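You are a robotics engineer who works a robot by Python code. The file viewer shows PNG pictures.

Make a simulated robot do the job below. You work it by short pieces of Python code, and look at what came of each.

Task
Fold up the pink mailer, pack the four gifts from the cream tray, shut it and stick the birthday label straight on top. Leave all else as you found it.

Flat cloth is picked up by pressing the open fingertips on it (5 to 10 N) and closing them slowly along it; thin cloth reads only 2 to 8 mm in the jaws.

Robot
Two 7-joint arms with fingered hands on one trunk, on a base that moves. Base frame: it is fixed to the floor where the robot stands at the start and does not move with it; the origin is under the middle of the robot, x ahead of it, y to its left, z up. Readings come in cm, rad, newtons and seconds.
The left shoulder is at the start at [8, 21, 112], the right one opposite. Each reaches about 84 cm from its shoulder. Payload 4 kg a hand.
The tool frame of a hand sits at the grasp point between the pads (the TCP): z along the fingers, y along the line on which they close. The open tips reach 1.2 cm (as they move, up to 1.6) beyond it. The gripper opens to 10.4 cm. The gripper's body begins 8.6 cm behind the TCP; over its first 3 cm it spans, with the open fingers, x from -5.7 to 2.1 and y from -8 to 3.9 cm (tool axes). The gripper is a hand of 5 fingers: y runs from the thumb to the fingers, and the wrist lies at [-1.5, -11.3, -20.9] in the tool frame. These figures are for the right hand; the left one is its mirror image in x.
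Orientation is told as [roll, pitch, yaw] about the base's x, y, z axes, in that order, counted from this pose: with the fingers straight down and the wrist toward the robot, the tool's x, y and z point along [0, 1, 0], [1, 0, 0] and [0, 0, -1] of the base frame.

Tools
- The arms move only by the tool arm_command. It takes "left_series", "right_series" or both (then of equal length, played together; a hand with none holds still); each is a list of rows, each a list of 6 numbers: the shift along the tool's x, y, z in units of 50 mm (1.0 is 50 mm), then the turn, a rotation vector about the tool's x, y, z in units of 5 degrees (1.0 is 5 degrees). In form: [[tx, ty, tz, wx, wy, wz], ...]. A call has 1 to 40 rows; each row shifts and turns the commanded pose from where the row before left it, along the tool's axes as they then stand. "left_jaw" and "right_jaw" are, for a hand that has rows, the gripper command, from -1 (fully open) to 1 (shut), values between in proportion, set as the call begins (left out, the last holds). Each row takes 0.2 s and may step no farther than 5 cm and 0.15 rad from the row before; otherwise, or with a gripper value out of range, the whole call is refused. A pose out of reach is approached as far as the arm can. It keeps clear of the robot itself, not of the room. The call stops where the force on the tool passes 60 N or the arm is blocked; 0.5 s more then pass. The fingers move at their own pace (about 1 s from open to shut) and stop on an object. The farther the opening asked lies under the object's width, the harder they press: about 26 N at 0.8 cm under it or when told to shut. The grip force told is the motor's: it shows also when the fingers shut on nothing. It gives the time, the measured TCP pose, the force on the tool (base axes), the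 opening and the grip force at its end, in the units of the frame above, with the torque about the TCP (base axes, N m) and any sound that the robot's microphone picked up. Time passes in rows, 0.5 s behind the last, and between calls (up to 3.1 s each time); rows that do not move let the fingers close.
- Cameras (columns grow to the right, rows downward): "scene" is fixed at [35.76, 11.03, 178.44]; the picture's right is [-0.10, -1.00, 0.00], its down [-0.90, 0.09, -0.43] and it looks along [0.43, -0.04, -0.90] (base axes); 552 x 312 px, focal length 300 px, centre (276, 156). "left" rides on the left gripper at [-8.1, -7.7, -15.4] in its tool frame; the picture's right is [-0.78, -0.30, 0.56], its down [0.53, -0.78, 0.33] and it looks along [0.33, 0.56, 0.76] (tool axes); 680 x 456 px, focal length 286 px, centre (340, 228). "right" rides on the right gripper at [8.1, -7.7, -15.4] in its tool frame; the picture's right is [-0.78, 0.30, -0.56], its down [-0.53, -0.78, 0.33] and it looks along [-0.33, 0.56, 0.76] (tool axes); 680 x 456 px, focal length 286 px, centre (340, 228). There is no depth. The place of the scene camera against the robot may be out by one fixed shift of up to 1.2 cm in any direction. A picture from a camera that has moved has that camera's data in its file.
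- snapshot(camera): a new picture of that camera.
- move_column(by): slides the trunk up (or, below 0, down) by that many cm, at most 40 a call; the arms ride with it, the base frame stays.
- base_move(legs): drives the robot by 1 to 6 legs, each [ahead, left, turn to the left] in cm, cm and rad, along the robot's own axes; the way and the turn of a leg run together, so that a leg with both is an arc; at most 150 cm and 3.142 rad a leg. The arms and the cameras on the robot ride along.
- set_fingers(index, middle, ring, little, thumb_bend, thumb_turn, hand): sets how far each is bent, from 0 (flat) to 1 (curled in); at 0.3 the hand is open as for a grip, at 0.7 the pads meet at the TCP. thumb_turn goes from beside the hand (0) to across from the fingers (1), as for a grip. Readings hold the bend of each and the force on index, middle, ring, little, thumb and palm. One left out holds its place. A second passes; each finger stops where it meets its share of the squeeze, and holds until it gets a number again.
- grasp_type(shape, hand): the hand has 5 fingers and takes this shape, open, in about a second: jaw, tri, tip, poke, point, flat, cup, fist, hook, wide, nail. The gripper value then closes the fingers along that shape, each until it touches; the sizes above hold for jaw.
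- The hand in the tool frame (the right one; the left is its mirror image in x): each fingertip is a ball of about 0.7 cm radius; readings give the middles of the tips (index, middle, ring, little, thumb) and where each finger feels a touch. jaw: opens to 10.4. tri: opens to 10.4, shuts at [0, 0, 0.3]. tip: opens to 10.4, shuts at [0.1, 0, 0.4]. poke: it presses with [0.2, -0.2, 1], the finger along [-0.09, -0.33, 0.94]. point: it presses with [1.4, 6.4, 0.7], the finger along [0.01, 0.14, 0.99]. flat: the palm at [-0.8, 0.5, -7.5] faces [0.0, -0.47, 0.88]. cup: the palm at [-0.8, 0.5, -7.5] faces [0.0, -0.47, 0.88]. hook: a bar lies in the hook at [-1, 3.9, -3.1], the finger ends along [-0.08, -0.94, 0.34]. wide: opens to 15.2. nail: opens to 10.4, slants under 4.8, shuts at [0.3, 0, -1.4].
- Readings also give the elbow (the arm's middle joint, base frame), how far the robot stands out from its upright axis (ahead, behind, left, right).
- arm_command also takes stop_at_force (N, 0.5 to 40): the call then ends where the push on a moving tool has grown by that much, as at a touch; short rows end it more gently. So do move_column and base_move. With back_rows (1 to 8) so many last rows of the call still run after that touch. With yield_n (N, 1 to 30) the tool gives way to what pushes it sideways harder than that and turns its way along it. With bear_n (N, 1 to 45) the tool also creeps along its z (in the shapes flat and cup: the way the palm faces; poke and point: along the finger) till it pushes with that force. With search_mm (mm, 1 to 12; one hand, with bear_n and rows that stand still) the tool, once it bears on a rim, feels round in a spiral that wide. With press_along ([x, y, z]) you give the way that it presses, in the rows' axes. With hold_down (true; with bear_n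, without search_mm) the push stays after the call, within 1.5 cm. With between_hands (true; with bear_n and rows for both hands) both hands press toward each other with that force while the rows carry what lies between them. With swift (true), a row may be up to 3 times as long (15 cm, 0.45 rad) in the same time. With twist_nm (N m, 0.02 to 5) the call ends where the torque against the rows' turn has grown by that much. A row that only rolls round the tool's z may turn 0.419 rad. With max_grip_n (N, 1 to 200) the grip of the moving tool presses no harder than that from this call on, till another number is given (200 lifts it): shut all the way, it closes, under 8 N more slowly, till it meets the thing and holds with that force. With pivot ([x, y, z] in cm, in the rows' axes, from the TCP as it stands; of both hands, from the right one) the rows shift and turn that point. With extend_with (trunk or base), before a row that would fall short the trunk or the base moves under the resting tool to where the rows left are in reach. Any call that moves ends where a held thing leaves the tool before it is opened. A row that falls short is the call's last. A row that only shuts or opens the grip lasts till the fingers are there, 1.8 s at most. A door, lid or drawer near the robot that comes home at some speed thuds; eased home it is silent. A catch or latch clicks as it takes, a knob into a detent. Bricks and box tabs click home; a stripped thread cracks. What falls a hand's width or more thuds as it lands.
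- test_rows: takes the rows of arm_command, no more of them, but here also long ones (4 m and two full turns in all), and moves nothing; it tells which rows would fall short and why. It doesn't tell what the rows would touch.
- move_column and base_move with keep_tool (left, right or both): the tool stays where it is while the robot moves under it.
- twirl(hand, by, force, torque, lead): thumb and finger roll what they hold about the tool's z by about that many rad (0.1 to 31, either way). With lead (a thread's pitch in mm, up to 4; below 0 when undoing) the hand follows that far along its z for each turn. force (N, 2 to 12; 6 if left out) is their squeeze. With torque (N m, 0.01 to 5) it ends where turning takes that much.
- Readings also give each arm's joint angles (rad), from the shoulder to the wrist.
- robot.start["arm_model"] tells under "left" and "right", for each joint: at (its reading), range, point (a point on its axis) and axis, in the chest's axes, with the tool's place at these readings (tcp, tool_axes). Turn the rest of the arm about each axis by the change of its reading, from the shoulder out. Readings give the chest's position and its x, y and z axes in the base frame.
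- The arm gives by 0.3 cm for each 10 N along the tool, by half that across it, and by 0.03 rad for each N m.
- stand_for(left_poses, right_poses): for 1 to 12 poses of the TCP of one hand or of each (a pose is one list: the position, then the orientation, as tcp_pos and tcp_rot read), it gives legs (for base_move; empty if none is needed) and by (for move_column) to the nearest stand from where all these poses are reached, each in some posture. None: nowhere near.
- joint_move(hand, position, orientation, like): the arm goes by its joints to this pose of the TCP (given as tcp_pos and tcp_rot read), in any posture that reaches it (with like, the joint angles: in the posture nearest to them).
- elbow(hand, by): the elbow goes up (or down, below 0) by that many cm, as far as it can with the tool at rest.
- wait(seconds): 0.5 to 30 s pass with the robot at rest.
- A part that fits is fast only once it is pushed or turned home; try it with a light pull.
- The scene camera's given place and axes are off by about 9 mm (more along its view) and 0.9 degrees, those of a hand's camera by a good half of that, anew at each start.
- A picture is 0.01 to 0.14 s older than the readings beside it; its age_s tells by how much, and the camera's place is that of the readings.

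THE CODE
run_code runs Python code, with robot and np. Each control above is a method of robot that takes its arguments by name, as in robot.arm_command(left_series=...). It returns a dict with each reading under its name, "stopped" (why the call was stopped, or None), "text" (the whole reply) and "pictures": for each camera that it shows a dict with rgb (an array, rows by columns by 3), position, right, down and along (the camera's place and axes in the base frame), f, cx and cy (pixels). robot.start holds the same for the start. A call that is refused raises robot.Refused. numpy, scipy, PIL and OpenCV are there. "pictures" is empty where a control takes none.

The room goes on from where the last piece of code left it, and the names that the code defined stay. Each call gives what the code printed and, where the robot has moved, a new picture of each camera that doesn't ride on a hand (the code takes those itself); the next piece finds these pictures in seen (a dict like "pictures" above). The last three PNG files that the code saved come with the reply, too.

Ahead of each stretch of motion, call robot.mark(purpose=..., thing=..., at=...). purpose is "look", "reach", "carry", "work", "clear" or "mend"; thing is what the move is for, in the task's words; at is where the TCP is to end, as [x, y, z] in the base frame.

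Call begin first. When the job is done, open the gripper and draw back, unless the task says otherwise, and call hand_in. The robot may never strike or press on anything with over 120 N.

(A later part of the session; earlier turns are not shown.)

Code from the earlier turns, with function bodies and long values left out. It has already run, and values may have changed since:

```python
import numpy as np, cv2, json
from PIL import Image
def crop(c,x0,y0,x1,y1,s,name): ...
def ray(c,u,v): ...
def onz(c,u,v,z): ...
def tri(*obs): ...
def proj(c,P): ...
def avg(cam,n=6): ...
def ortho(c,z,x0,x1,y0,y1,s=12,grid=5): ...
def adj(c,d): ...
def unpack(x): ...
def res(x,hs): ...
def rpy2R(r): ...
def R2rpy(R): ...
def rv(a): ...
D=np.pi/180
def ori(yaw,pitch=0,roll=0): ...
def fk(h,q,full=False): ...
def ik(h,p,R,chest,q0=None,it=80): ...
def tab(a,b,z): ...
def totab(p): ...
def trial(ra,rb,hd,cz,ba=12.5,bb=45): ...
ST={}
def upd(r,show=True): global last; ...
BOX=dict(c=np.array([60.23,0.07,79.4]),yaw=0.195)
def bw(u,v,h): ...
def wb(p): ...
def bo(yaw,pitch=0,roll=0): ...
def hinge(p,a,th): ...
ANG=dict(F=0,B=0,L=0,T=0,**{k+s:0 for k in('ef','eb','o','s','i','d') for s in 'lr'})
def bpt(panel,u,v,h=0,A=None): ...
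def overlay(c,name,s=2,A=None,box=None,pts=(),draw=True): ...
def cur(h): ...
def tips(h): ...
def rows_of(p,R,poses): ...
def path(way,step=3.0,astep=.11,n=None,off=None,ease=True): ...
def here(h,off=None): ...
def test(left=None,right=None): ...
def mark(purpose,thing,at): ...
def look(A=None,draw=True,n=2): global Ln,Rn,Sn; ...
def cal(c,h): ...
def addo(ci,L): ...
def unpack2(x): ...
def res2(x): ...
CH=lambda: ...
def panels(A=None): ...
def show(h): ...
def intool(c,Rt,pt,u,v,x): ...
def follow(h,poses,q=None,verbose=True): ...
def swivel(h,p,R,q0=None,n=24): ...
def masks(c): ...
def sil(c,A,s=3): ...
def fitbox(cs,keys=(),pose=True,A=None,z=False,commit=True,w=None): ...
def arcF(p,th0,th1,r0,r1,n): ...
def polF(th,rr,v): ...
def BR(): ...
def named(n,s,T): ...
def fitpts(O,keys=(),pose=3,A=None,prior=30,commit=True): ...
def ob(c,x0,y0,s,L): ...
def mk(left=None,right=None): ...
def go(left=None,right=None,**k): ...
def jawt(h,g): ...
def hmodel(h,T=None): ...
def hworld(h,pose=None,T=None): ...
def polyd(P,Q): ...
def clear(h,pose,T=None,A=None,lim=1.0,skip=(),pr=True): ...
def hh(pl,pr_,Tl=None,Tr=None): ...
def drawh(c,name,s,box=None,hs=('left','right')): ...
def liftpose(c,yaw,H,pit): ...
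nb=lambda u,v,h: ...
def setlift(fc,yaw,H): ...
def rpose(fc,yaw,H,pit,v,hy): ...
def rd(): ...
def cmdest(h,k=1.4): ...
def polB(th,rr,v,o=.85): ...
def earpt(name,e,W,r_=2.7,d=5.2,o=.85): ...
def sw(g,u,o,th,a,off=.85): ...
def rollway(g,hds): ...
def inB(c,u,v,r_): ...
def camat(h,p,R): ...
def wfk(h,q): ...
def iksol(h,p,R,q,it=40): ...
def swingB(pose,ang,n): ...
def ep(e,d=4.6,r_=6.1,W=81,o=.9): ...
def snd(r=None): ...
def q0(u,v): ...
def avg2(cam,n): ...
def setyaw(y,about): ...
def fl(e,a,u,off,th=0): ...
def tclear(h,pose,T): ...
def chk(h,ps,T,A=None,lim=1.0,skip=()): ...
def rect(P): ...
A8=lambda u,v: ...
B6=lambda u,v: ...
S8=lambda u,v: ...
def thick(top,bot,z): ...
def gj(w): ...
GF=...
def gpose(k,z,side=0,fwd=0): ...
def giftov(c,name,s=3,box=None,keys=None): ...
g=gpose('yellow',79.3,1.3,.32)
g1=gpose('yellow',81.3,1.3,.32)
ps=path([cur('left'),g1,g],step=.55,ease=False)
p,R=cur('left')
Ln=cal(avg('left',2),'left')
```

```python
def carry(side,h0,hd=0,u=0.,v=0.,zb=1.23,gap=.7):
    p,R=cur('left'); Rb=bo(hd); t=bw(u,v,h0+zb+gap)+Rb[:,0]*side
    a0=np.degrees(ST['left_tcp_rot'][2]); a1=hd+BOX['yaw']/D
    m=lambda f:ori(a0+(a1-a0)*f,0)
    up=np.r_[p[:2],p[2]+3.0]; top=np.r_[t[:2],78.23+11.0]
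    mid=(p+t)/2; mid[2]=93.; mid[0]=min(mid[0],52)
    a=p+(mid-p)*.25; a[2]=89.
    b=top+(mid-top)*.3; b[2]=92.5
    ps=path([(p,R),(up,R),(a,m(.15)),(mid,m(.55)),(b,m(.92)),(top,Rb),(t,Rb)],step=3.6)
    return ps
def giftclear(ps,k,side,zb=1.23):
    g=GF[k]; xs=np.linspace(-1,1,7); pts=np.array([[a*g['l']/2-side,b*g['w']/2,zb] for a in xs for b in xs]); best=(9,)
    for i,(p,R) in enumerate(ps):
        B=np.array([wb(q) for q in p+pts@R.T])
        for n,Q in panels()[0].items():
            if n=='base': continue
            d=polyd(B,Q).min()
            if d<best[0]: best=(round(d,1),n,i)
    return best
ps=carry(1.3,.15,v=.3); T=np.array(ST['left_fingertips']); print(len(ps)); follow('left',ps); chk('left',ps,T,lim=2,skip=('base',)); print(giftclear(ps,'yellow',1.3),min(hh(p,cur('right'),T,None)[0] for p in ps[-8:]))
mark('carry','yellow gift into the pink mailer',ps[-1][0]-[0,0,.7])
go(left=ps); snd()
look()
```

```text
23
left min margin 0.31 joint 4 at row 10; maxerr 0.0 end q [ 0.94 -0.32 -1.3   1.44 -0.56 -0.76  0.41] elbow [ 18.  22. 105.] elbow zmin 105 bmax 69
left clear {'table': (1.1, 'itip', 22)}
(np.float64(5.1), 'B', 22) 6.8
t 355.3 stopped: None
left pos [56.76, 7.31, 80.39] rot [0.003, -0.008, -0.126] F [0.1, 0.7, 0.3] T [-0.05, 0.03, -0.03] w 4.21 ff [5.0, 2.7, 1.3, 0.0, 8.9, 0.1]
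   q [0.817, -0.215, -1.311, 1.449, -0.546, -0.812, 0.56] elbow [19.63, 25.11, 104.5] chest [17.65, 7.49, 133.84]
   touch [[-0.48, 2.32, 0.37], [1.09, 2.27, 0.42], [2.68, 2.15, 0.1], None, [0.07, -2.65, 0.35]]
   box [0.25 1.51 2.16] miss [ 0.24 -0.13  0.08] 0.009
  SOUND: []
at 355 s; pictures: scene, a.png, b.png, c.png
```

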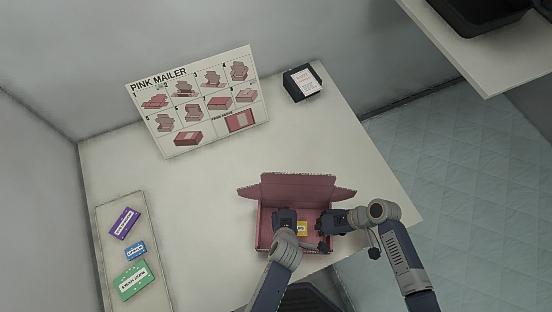

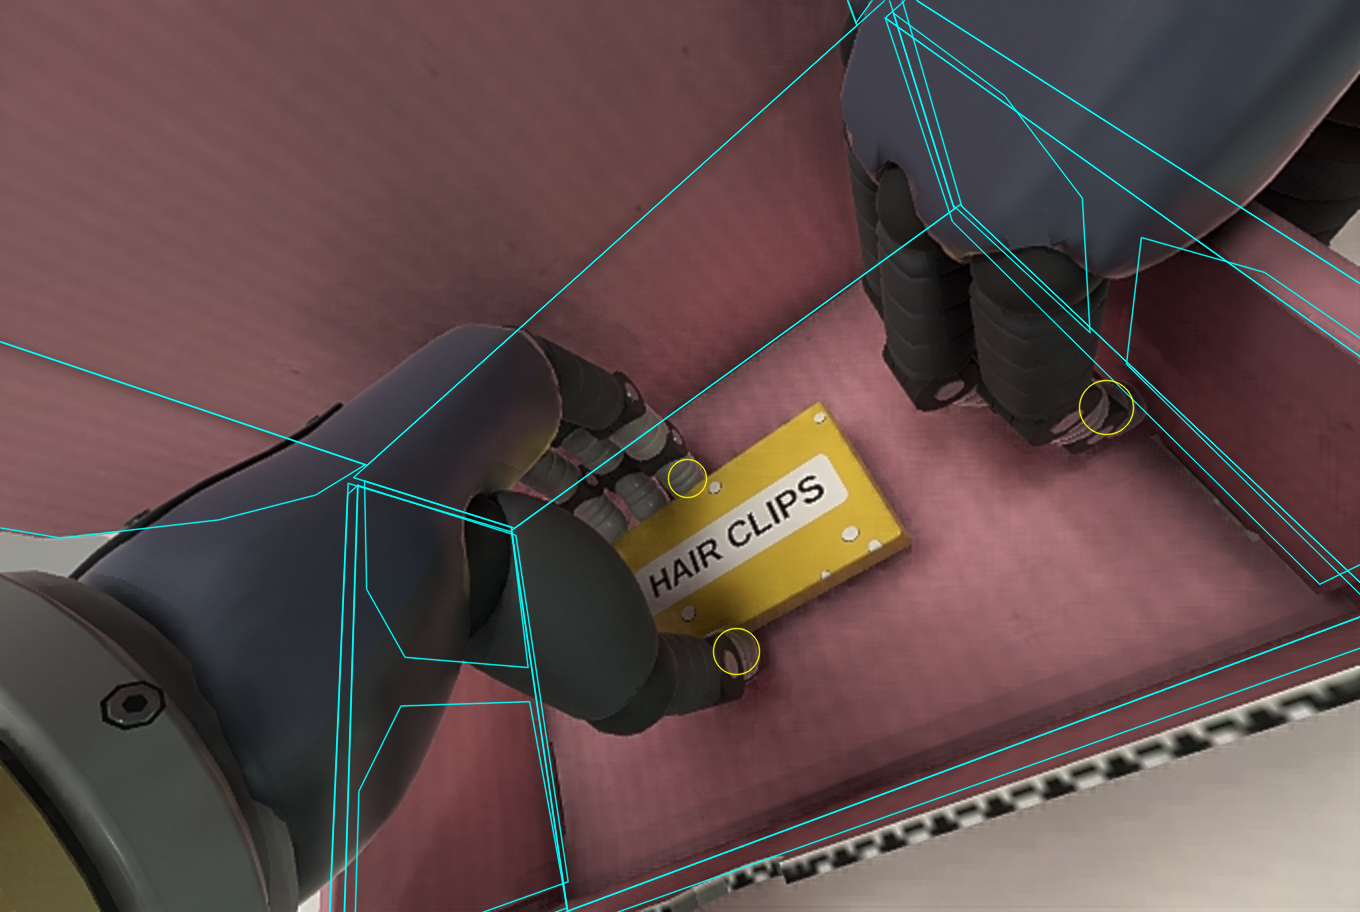

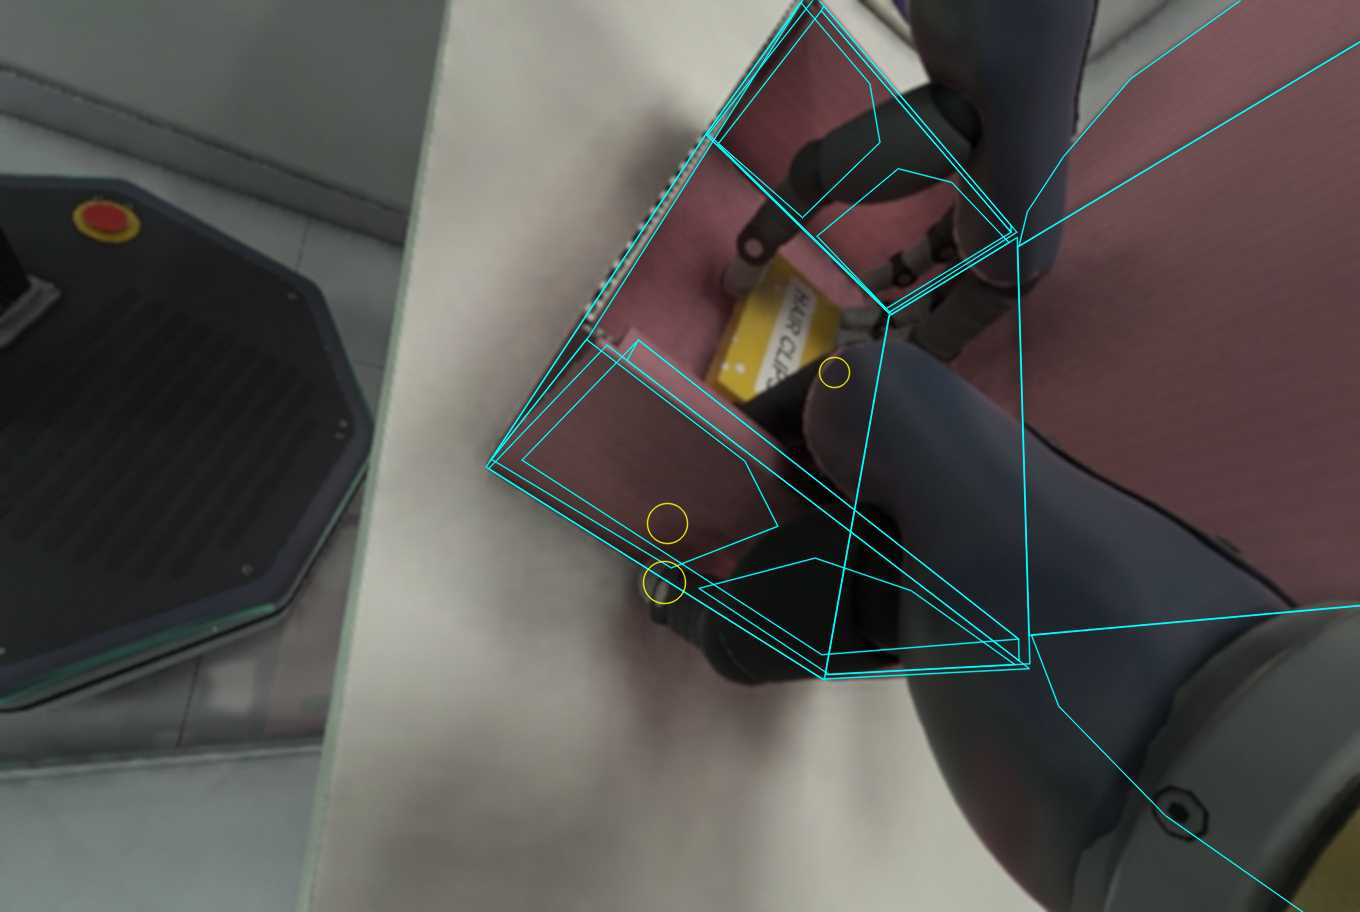

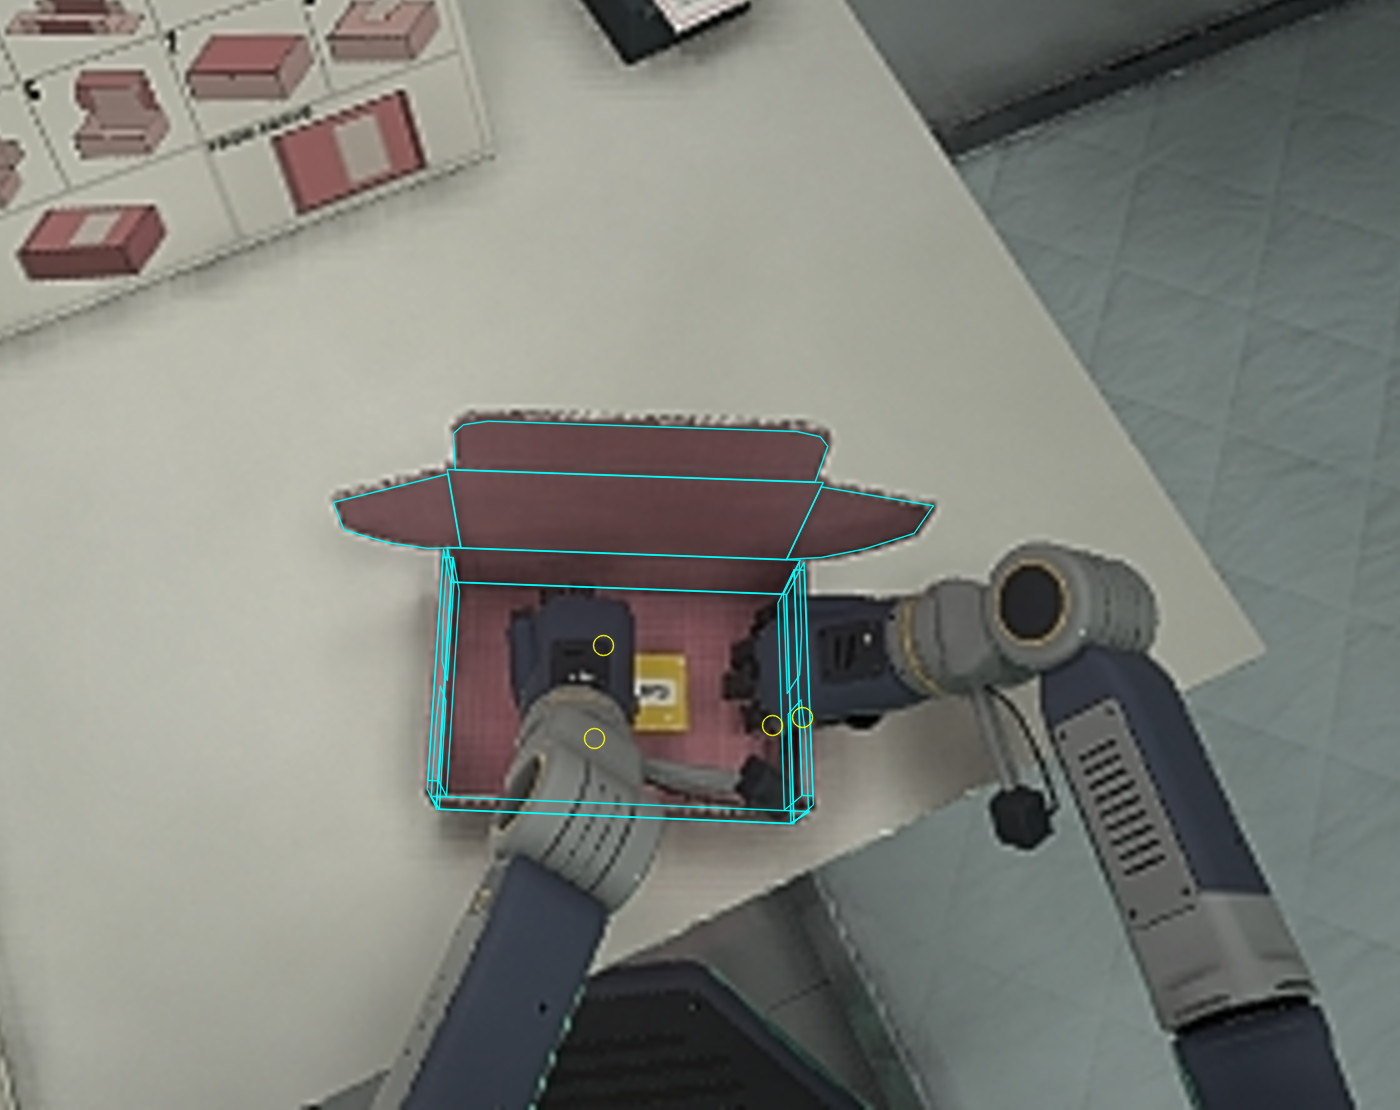

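```python
ANG['F']=86
def setdown(d=1.3):
    p,R=cur('left'); go(left=[(p-[0,0,d*(i+1)/4],R) for i in range(4)],stop_at_force=2)
def fetch(k,side,fwd=0,z=82.6):
    p,R=cur('left'); t,Rt=gpose(k,z,side,fwd)
    a0=np.degrees(ST['left_tcp_rot'][2]); a1=GF[k]['hd']; m=lambda f:ori(a0+(a1-a0)*f,0)
    top=np.r_[p[:2],78.23+10.8]; mid=(p+t)/2; mid[2]=93.; mid[0]=min(mid[0],53)
    b=top+(mid-top)*.3; b[2]=92.5; a=t+(mid-t)*.25; a[2]=89.
    return [(p,R)]+path([(p,R),(top,R),(b,m(.08)),(mid,m(.5)),(a,m(.88)),(t,Rt)],step=3.8)
setdown()
ps=fetch('green',.7); follow('left',ps); chk('left',ps,jawt('left',gj(6.0)),lim=1.5,skip=('base',))
mark('reach','green gift on the cream tray',gpose('green',79.7,.7)[0])
go(left=ps,left_jaw=gj(6.0)); snd(); show('right')
look(); giftov(Ln,'a.png',4,(200,120,500,400),['green','blue','purple'])
```

```text
t 356.7 stopped: stopped in row 4 (left hand): the force on the tool changed by as much as was asked; the commanded pose now lies on the row's line, as far along as the tool got
left pos [56.63, 7.19, 79.47] rot [0.003, -0.008, -0.126] F [-0.1, -0.2, 0.3] T [-0.04, 0.04, -0.03] w 4.21 ff [5.3, 2.8, 1.3, 0.0, 9.4, 0.0]
   q [0.819, -0.211, -1.311, 1.419, -0.557, -0.785, 0.579] elbow [19.63, 25.11, 104.5] chest [17.64, 7.51, 133.84]
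   touch [[-0.48, 2.3, 0.4], [1.12, 2.24, 0.38], [2.7, 2.22, 0.08], None, [0.05, -2.67, 0.29]]
   box [0.14 1.37 1.24] miss [-0.13 -0.12  0.38] 0.0
left min margin 0.40 joint 4 at row 12; maxerr 0.0 end q [ 0.88 -0.09  0.29  1.57  0.44 -0.97 -0.73] elbow [ 23.  25. 104.] elbow zmin 104 bmax 70
left clear {'table': (0.3, 'mtip', 0)}
t 362.8 stopped: None
left pos [44.92, 57.67, 82.26] rot [-0.003, 0.005, 0.588] F [-0.8, -1.0, 0.6] T [0.0, 0.0, 0.01] w 6.09 ff [0.1, 0.0, 0.0, 0.0, 0.0, 0.0]
   q [0.728, -0.087, 0.436, 1.562, 0.449, -0.967, -0.723] elbow [22.74, 25.08, 104.01] chest [17.56, 7.66, 133.78]
   box [-18.02  49.91   4.03] miss [ 0.03  0.24 -0.34] 0.006
  SOUND: []
right pos [53.84, -5.58, 79.48] rot [-0.004, -0.004, 1.466] F [1.1, -0.5, 5.3] T [0.04, -0.04, 0.01] w 1.24 ff [2.5, 2.9, 0.4, 0.0, 6.1, 0.0]
   q [-1.703, -0.211, 1.58, 1.37, 0.878, -1.302, -1.546] elbow [24.22, -19.84, 104.34] chest [17.56, 7.66, 133.78]
   touch [[0.75, 0.94, 0.5], [-0.98, 0.88, 0.29], [-2.66, 0.86, 0.07], None, [0.16, -0.07, 0.1]]
at 363 s; pictures: scene, b.png, c.png, a.png
```

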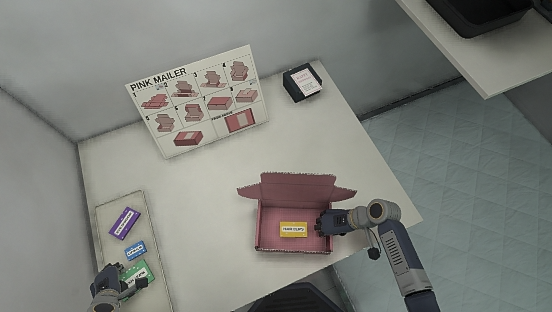

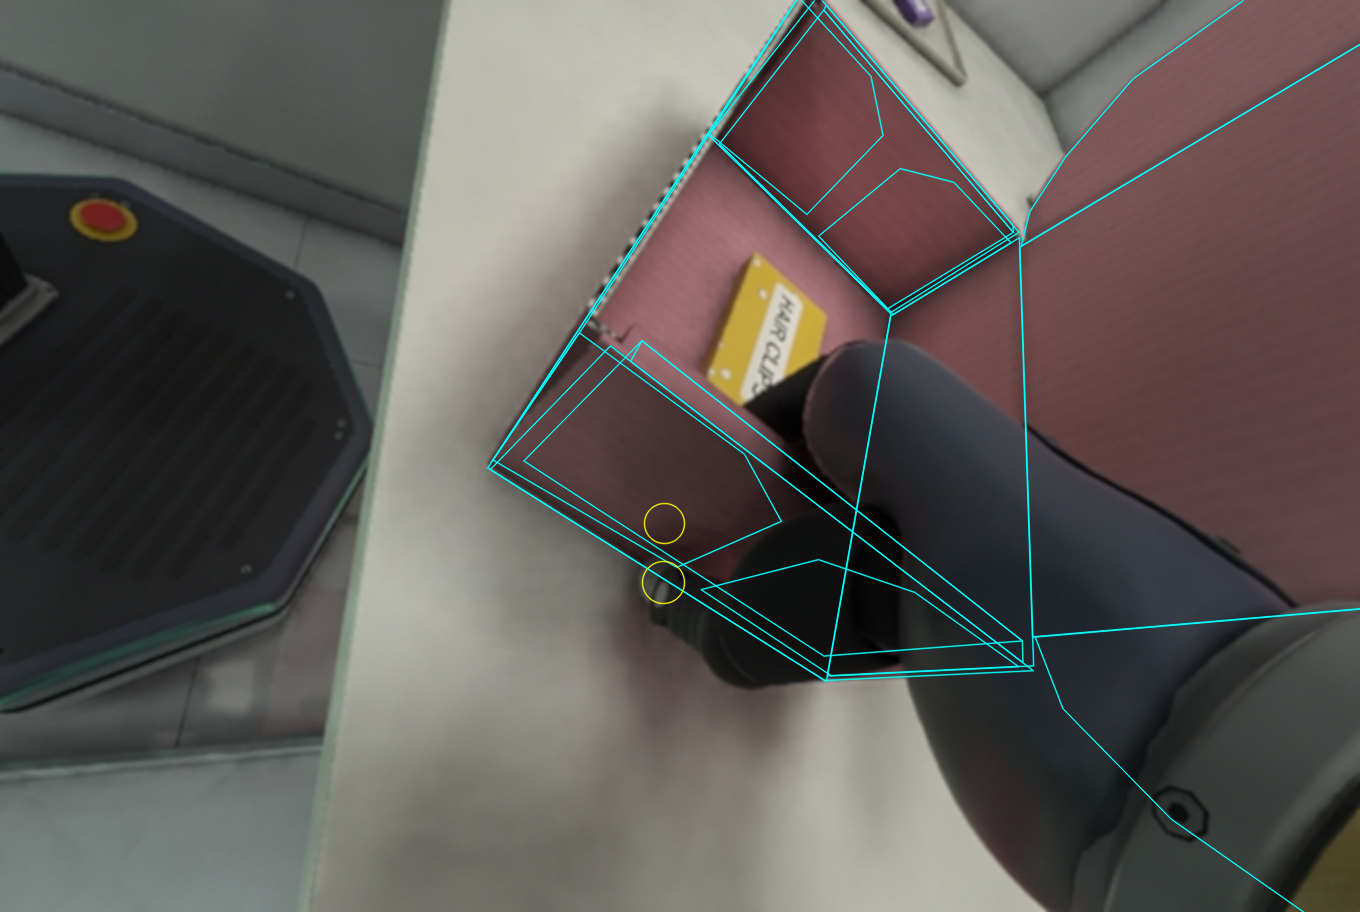

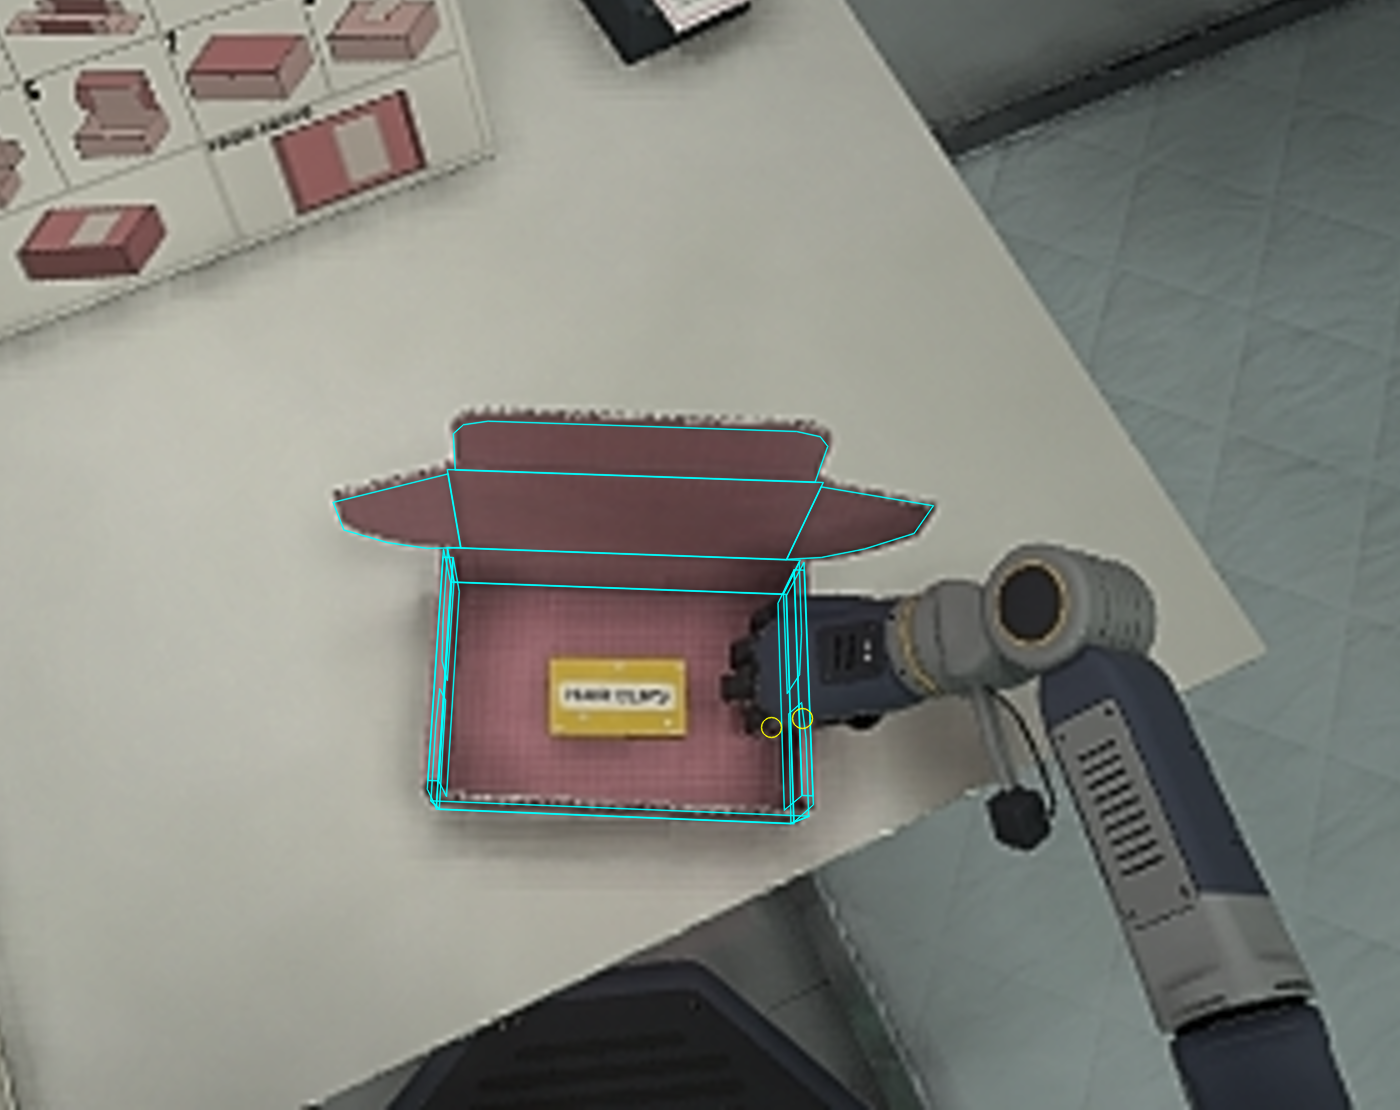

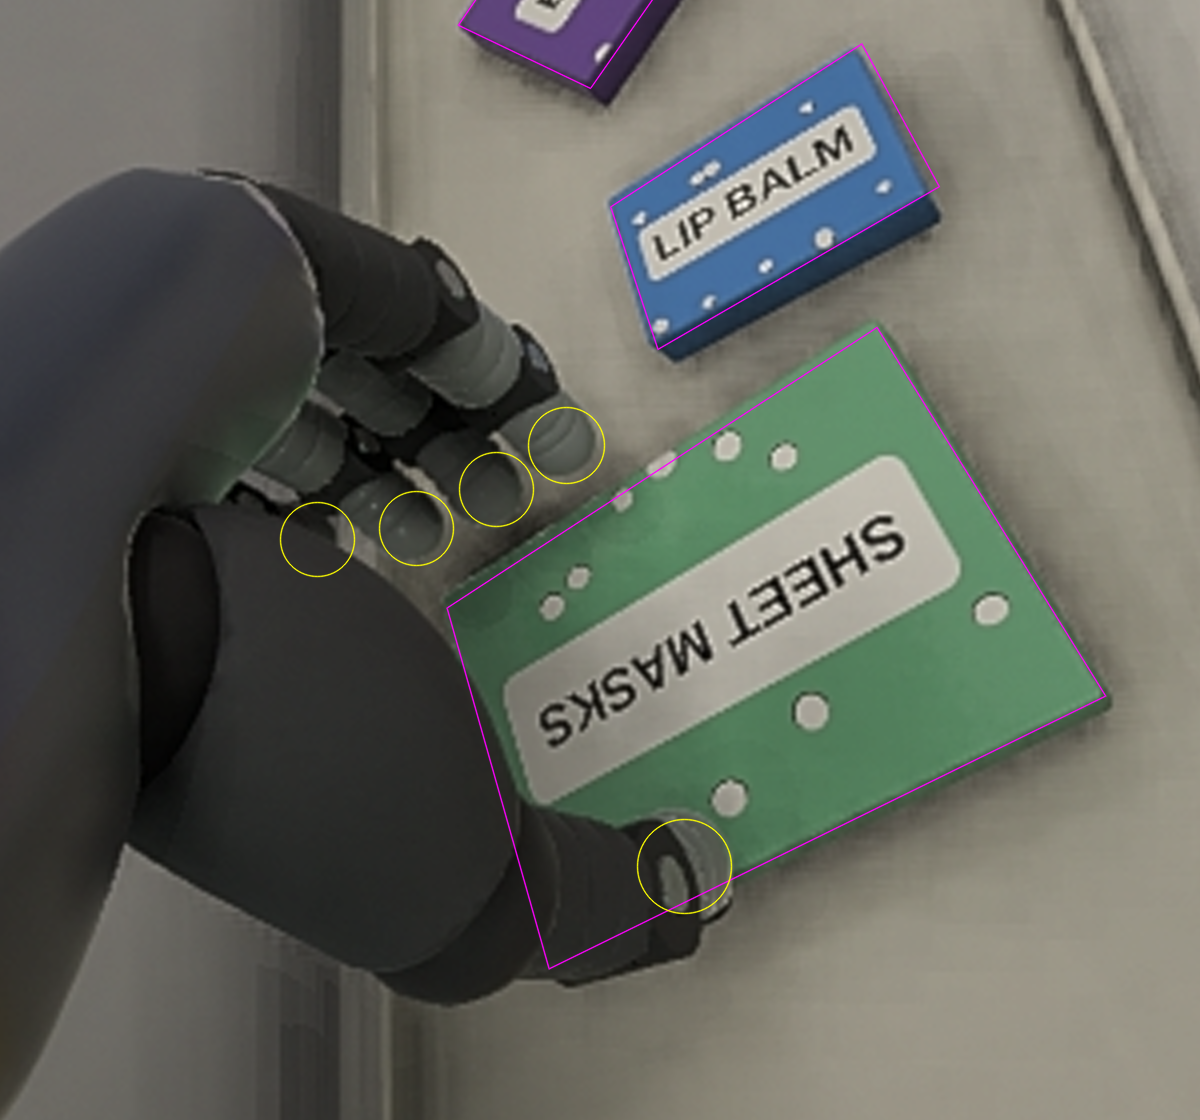

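```python
def pick(k,side,fwd=0,gapw=1.3):
    g=gpose(k,79.35,side,fwd); g1=gpose(k,81.4,side,fwd)
    go(left=path([cur('left'),g1,g],step=.55,ease=False),left_jaw=gj(GF[k]['w']+gapw),stop_at_force=2.5)
    p,R=cur('left')
    if p[2]>79.95: print('HIGH STOP'); return False
    go(left=[(p+[0,0,.05],R)]*4,left_jaw=1,max_grip_n=10); print(ST['left_finger_force'])
    return ST['left_finger forces'][4]>4
GF['green']['c']=GF['green']['c']+[.05,.03]
ok=pick('green',.7); print(ok)
Ln=cal(avg('left',2),'left'); giftov(Ln,'a.png',4,(200,120,500,400),['green','blue'])
```

```text
t 364.4 stopped: None
left pos [44.95, 57.35, 79.75] rot [0.003, 0.002, 0.585] F [1.3, -0.6, -0.3] T [0.0, 0.02, -0.02] w 8.68 ff [0.0, 0.0, 0.0, 0.1, 0.0, 0.0]
   q [0.721, -0.093, 0.433, 1.475, 0.473, -0.873, -0.764] elbow [22.65, 24.86, 103.71] chest [17.56, 7.67, 133.77]
   box [-17.94  49.59   1.52] miss [ 0.01 -0.11  0.4 ] 0.006
t 366.2 stopped: None
left pos [44.91, 57.33, 79.72] rot [0.003, 0.002, 0.585] F [-0.2, 0.5, -0.3] T [-0.01, -0.03, 0.01] w 7.05 ff [4.8, 3.3, 0.9, 0.1, 9.0, 0.1]
   q [0.721, -0.093, 0.433, 1.475, 0.473, -0.873, -0.766] elbow [22.65, 24.86, 103.71] chest [17.55, 7.67, 133.77]
   touch [[-0.6, 3.76, 0.44], [1.09, 3.71, 0.34], [2.81, 3.61, 0.05], None, [0.0, -3.82, 0.23]]
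   box [-17.98  49.57   1.49] miss [-0.04 -0.02 -0.08] 0.0
9.7
True
at 366 s; pictures: scene, a.png
```

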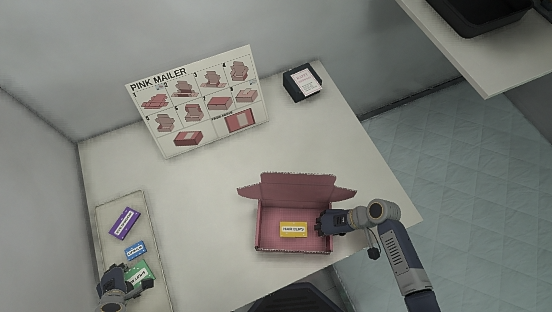

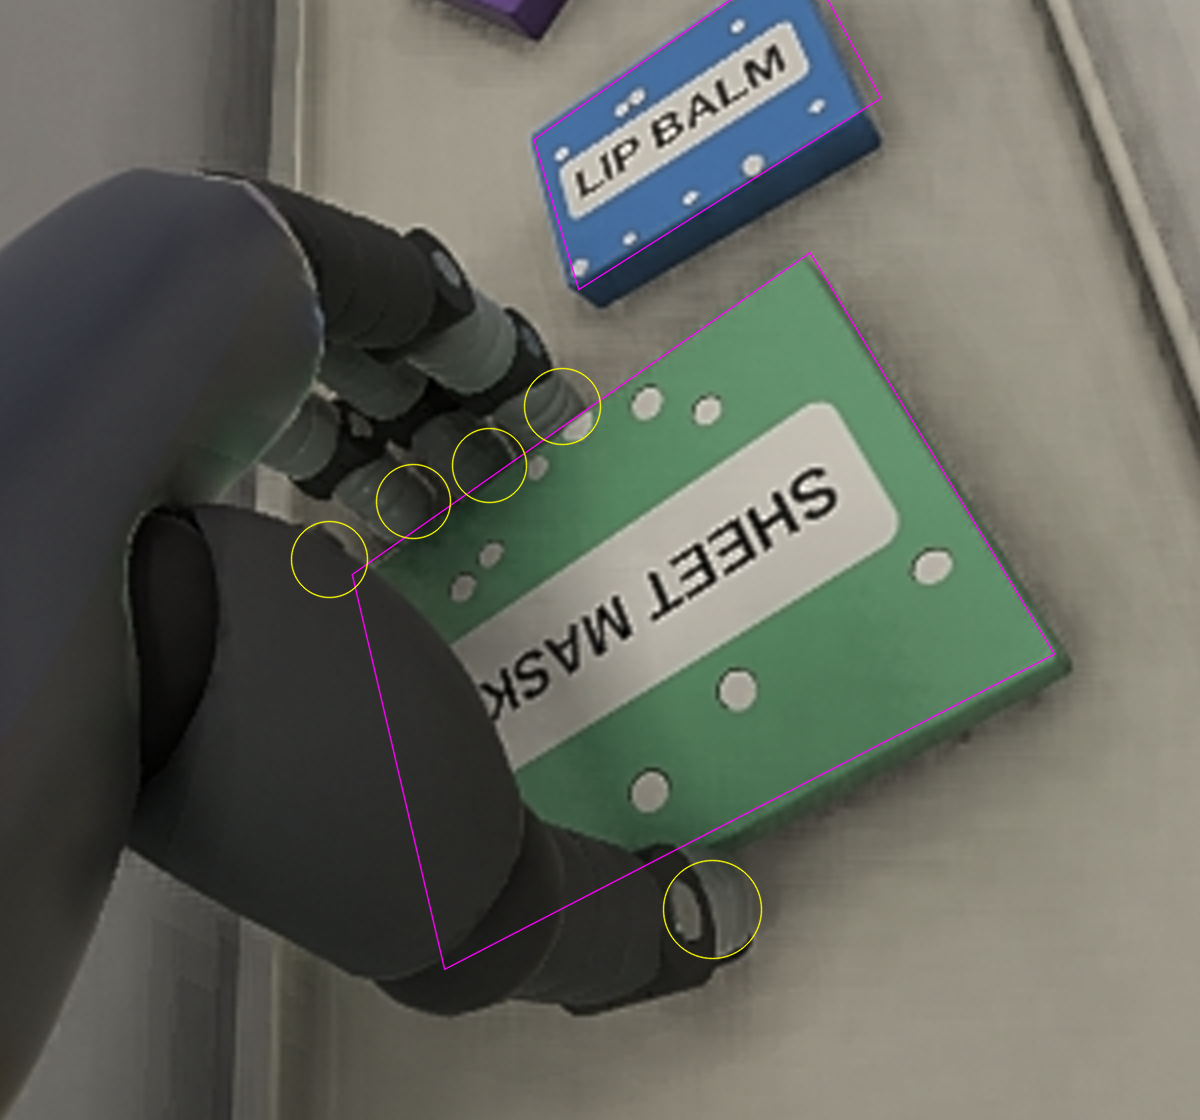

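```python
ps=carry(.7,1.15,u=-.1,v=.2,zb=1.27); T=np.array(ST['left_fingertips']); follow('left',ps); chk('left',ps,T,lim=2,skip=('base',)); print(giftclear(ps,'green',.7),min(hh(p,cur('right'),T,None)[0] for p in ps[-8:]))
mark('carry','green gift into the pink mailer',ps[-1][0]-[0,0,.7])
r=go(left=ps); snd()
if r['stopped'] is None and ST['left_finger forces'][4]>4:
    setdown(1.5)
look(draw=False)
```

```text
left min margin 0.40 joint 4 at row 10; maxerr 0.0 end q [ 0.34 -0.04 -1.07  1.47 -0.46 -0.94  0.76] elbow [ 23.  30. 104.] elbow zmin 104 bmax 73
left clear {'L': (1.7, 'mf', 21), 'F': (1.7, 'thumb', 23), 'B': (1.7, 'mf', 23)}
(np.float64(3.9), 'F', 23) 6.9
t 371.6 stopped: None
left pos [56.85, 7.02, 81.39] rot [-0.002, -0.003, -0.127] F [-0.6, 0.0, -0.9] T [0.03, 0.03, 0.0] w 6.99 ff [4.5, 3.2, 1.5, 0.0, 9.3, 0.0]
   q [0.344, -0.052, -1.038, 1.477, -0.468, -0.927, 0.74] elbow [22.37, 29.03, 104.06] chest [17.61, 7.46, 133.91]
   touch [[-0.69, 3.73, 0.4], [1.13, 3.63, 0.41], [2.72, 3.75, 0.27], None, [-0.07, -3.85, 0.32]]
   box [0.38 1.23 3.16] miss [0.52 0.27 0.04] 0.005
  SOUND: []
t 372.8 stopped: stopped in row 4 (left hand): the force on the tool changed by as much as was asked; the commanded pose now lies on the row's line, as far along as the tool got
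left pos [56.57, 6.8, 80.81] rot [-0.002, -0.002, -0.127] F [0.8, 0.2, -0.3] T [0.0, 0.04, 0.01] w 6.98 ff [4.5, 3.1, 1.6, 0.1, 9.5, 0.1]
   q [0.337, -0.044, -1.045, 1.452, -0.473, -0.916, 0.766] elbow [22.87, 29.54, 103.92] chest [17.58, 7.47, 133.91]
   touch [[-0.68, 3.71, 0.43], [1.04, 3.71, 0.4], [2.78, 3.59, 0.11], None, [-0.07, -3.83, 0.29]]
   box [0.13 0.98 2.58] miss [-0.28 -0.22  0.92] 0.001
at 373 s; pictures: scene, a.png, b.png, c.png
```

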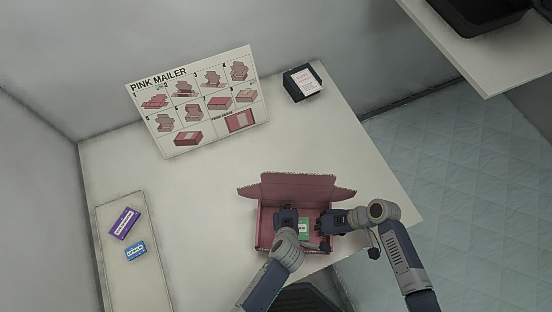

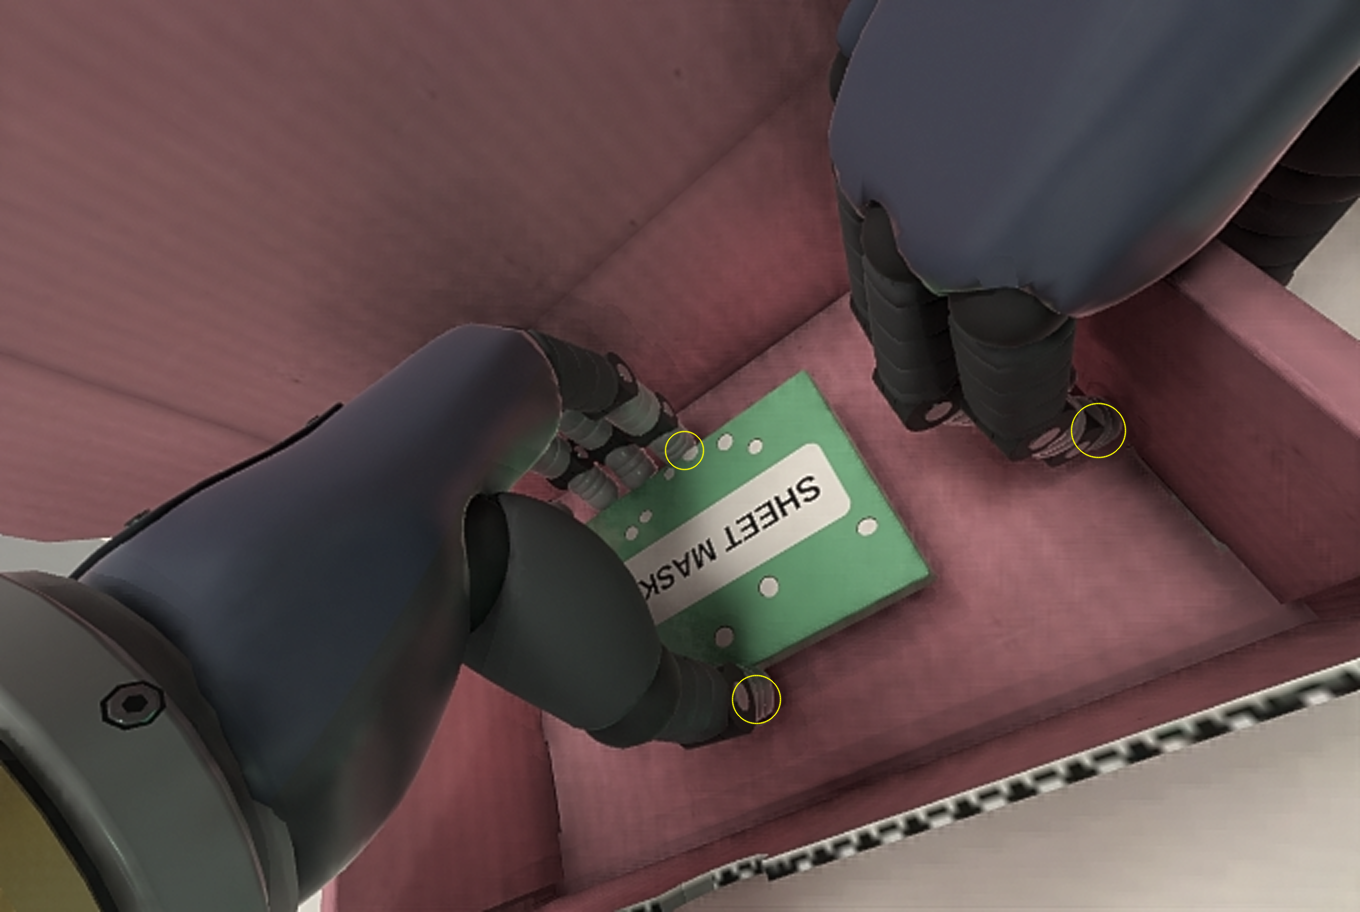

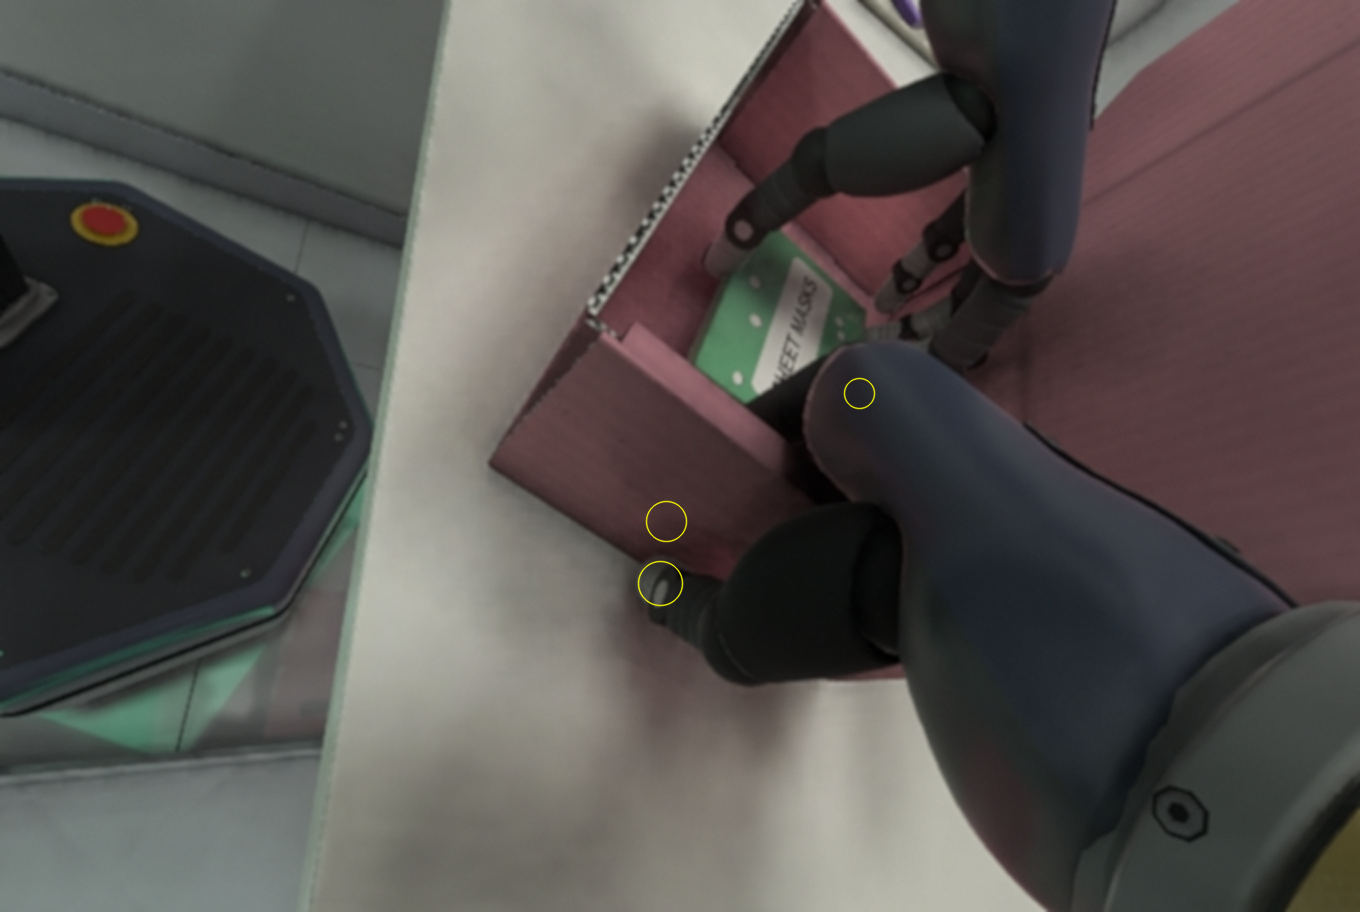

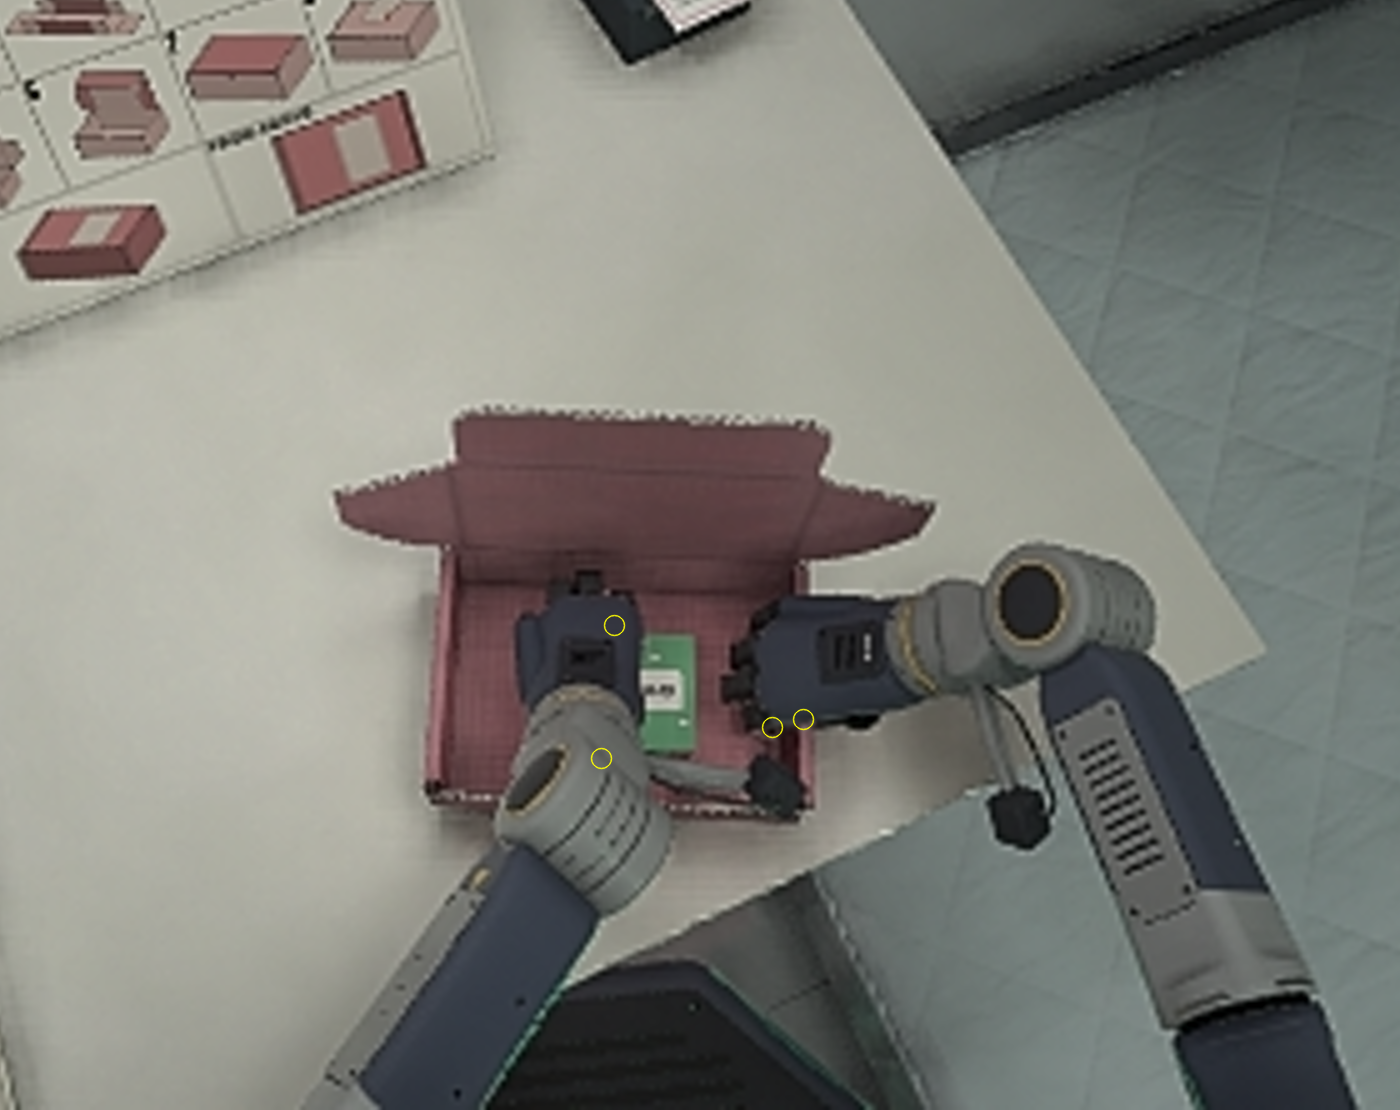

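```python
P,r_,N=hworld('left',gpose('purple',79.7,.2),jawt('left',gj(8.1))); i=np.argmax([totab(p)[1]+q for p,q in zip(P,r_)]); print('max b',totab(P[i])[1]+r_[i],N[i], [totab(gpose('purple',79.7,.2)[0]+gpose('purple',79.7)[1]@t).round(1) for t in jawt('left',gj(7))])
ps=fetch('purple',.2); follow('left',ps); chk('left',ps,jawt('left',gj(8.1)),lim=1.5,skip=('base',))
if totab(P[i])[1]+r_[i]<101:
    mark('reach','purple gift on the cream tray',gpose('purple',79.7,.2)[0])
    go(left=ps,left_jaw=gj(8.1)); snd()
    look(draw=False); giftov(Ln,'a.png',4,(200,120,500,400),['blue','purple'])
```

```text
max b 98.36961770526713 lf [array([41.7, 93.5, 79.4]), array([40.6, 94.8, 79.3]), array([39.6, 96.1, 79.7]), array([38.5, 97.1, 81.4]), array([34.9, 88.4, 79.5])]
left min margin 0.46 joint 4 at row 11; maxerr 0.0 end q [ 0.79  0.38 -0.18  1.06 -0.24 -0.86  0.52] elbow [ 32.  35. 105.] elbow zmin 104 bmax 75
left clear {'B': (1.3, 'mf', 0), 'L': (1.3, 'mf', 1)}
t 378.8 stopped: None
left pos [63.3, 61.98, 82.65] rot [-0.006, 0.001, 1.021] F [0.0, -1.0, -0.1] T [-0.01, 0.03, 0.02] w 8.06 ff [0.0, 0.1, 0.0, 0.0, 0.0, 0.1]
   q [0.768, 0.372, -0.131, 1.086, -0.237, -0.86, 0.49] elbow [31.53, 34.88, 105.51] chest [17.68, 7.61, 133.81]
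   box [-0.35 56.56  4.42] miss [0.07 0.03 0.05] 0.006
  SOUND: []
at 379 s; pictures: scene, b.png, c.png, a.png
```

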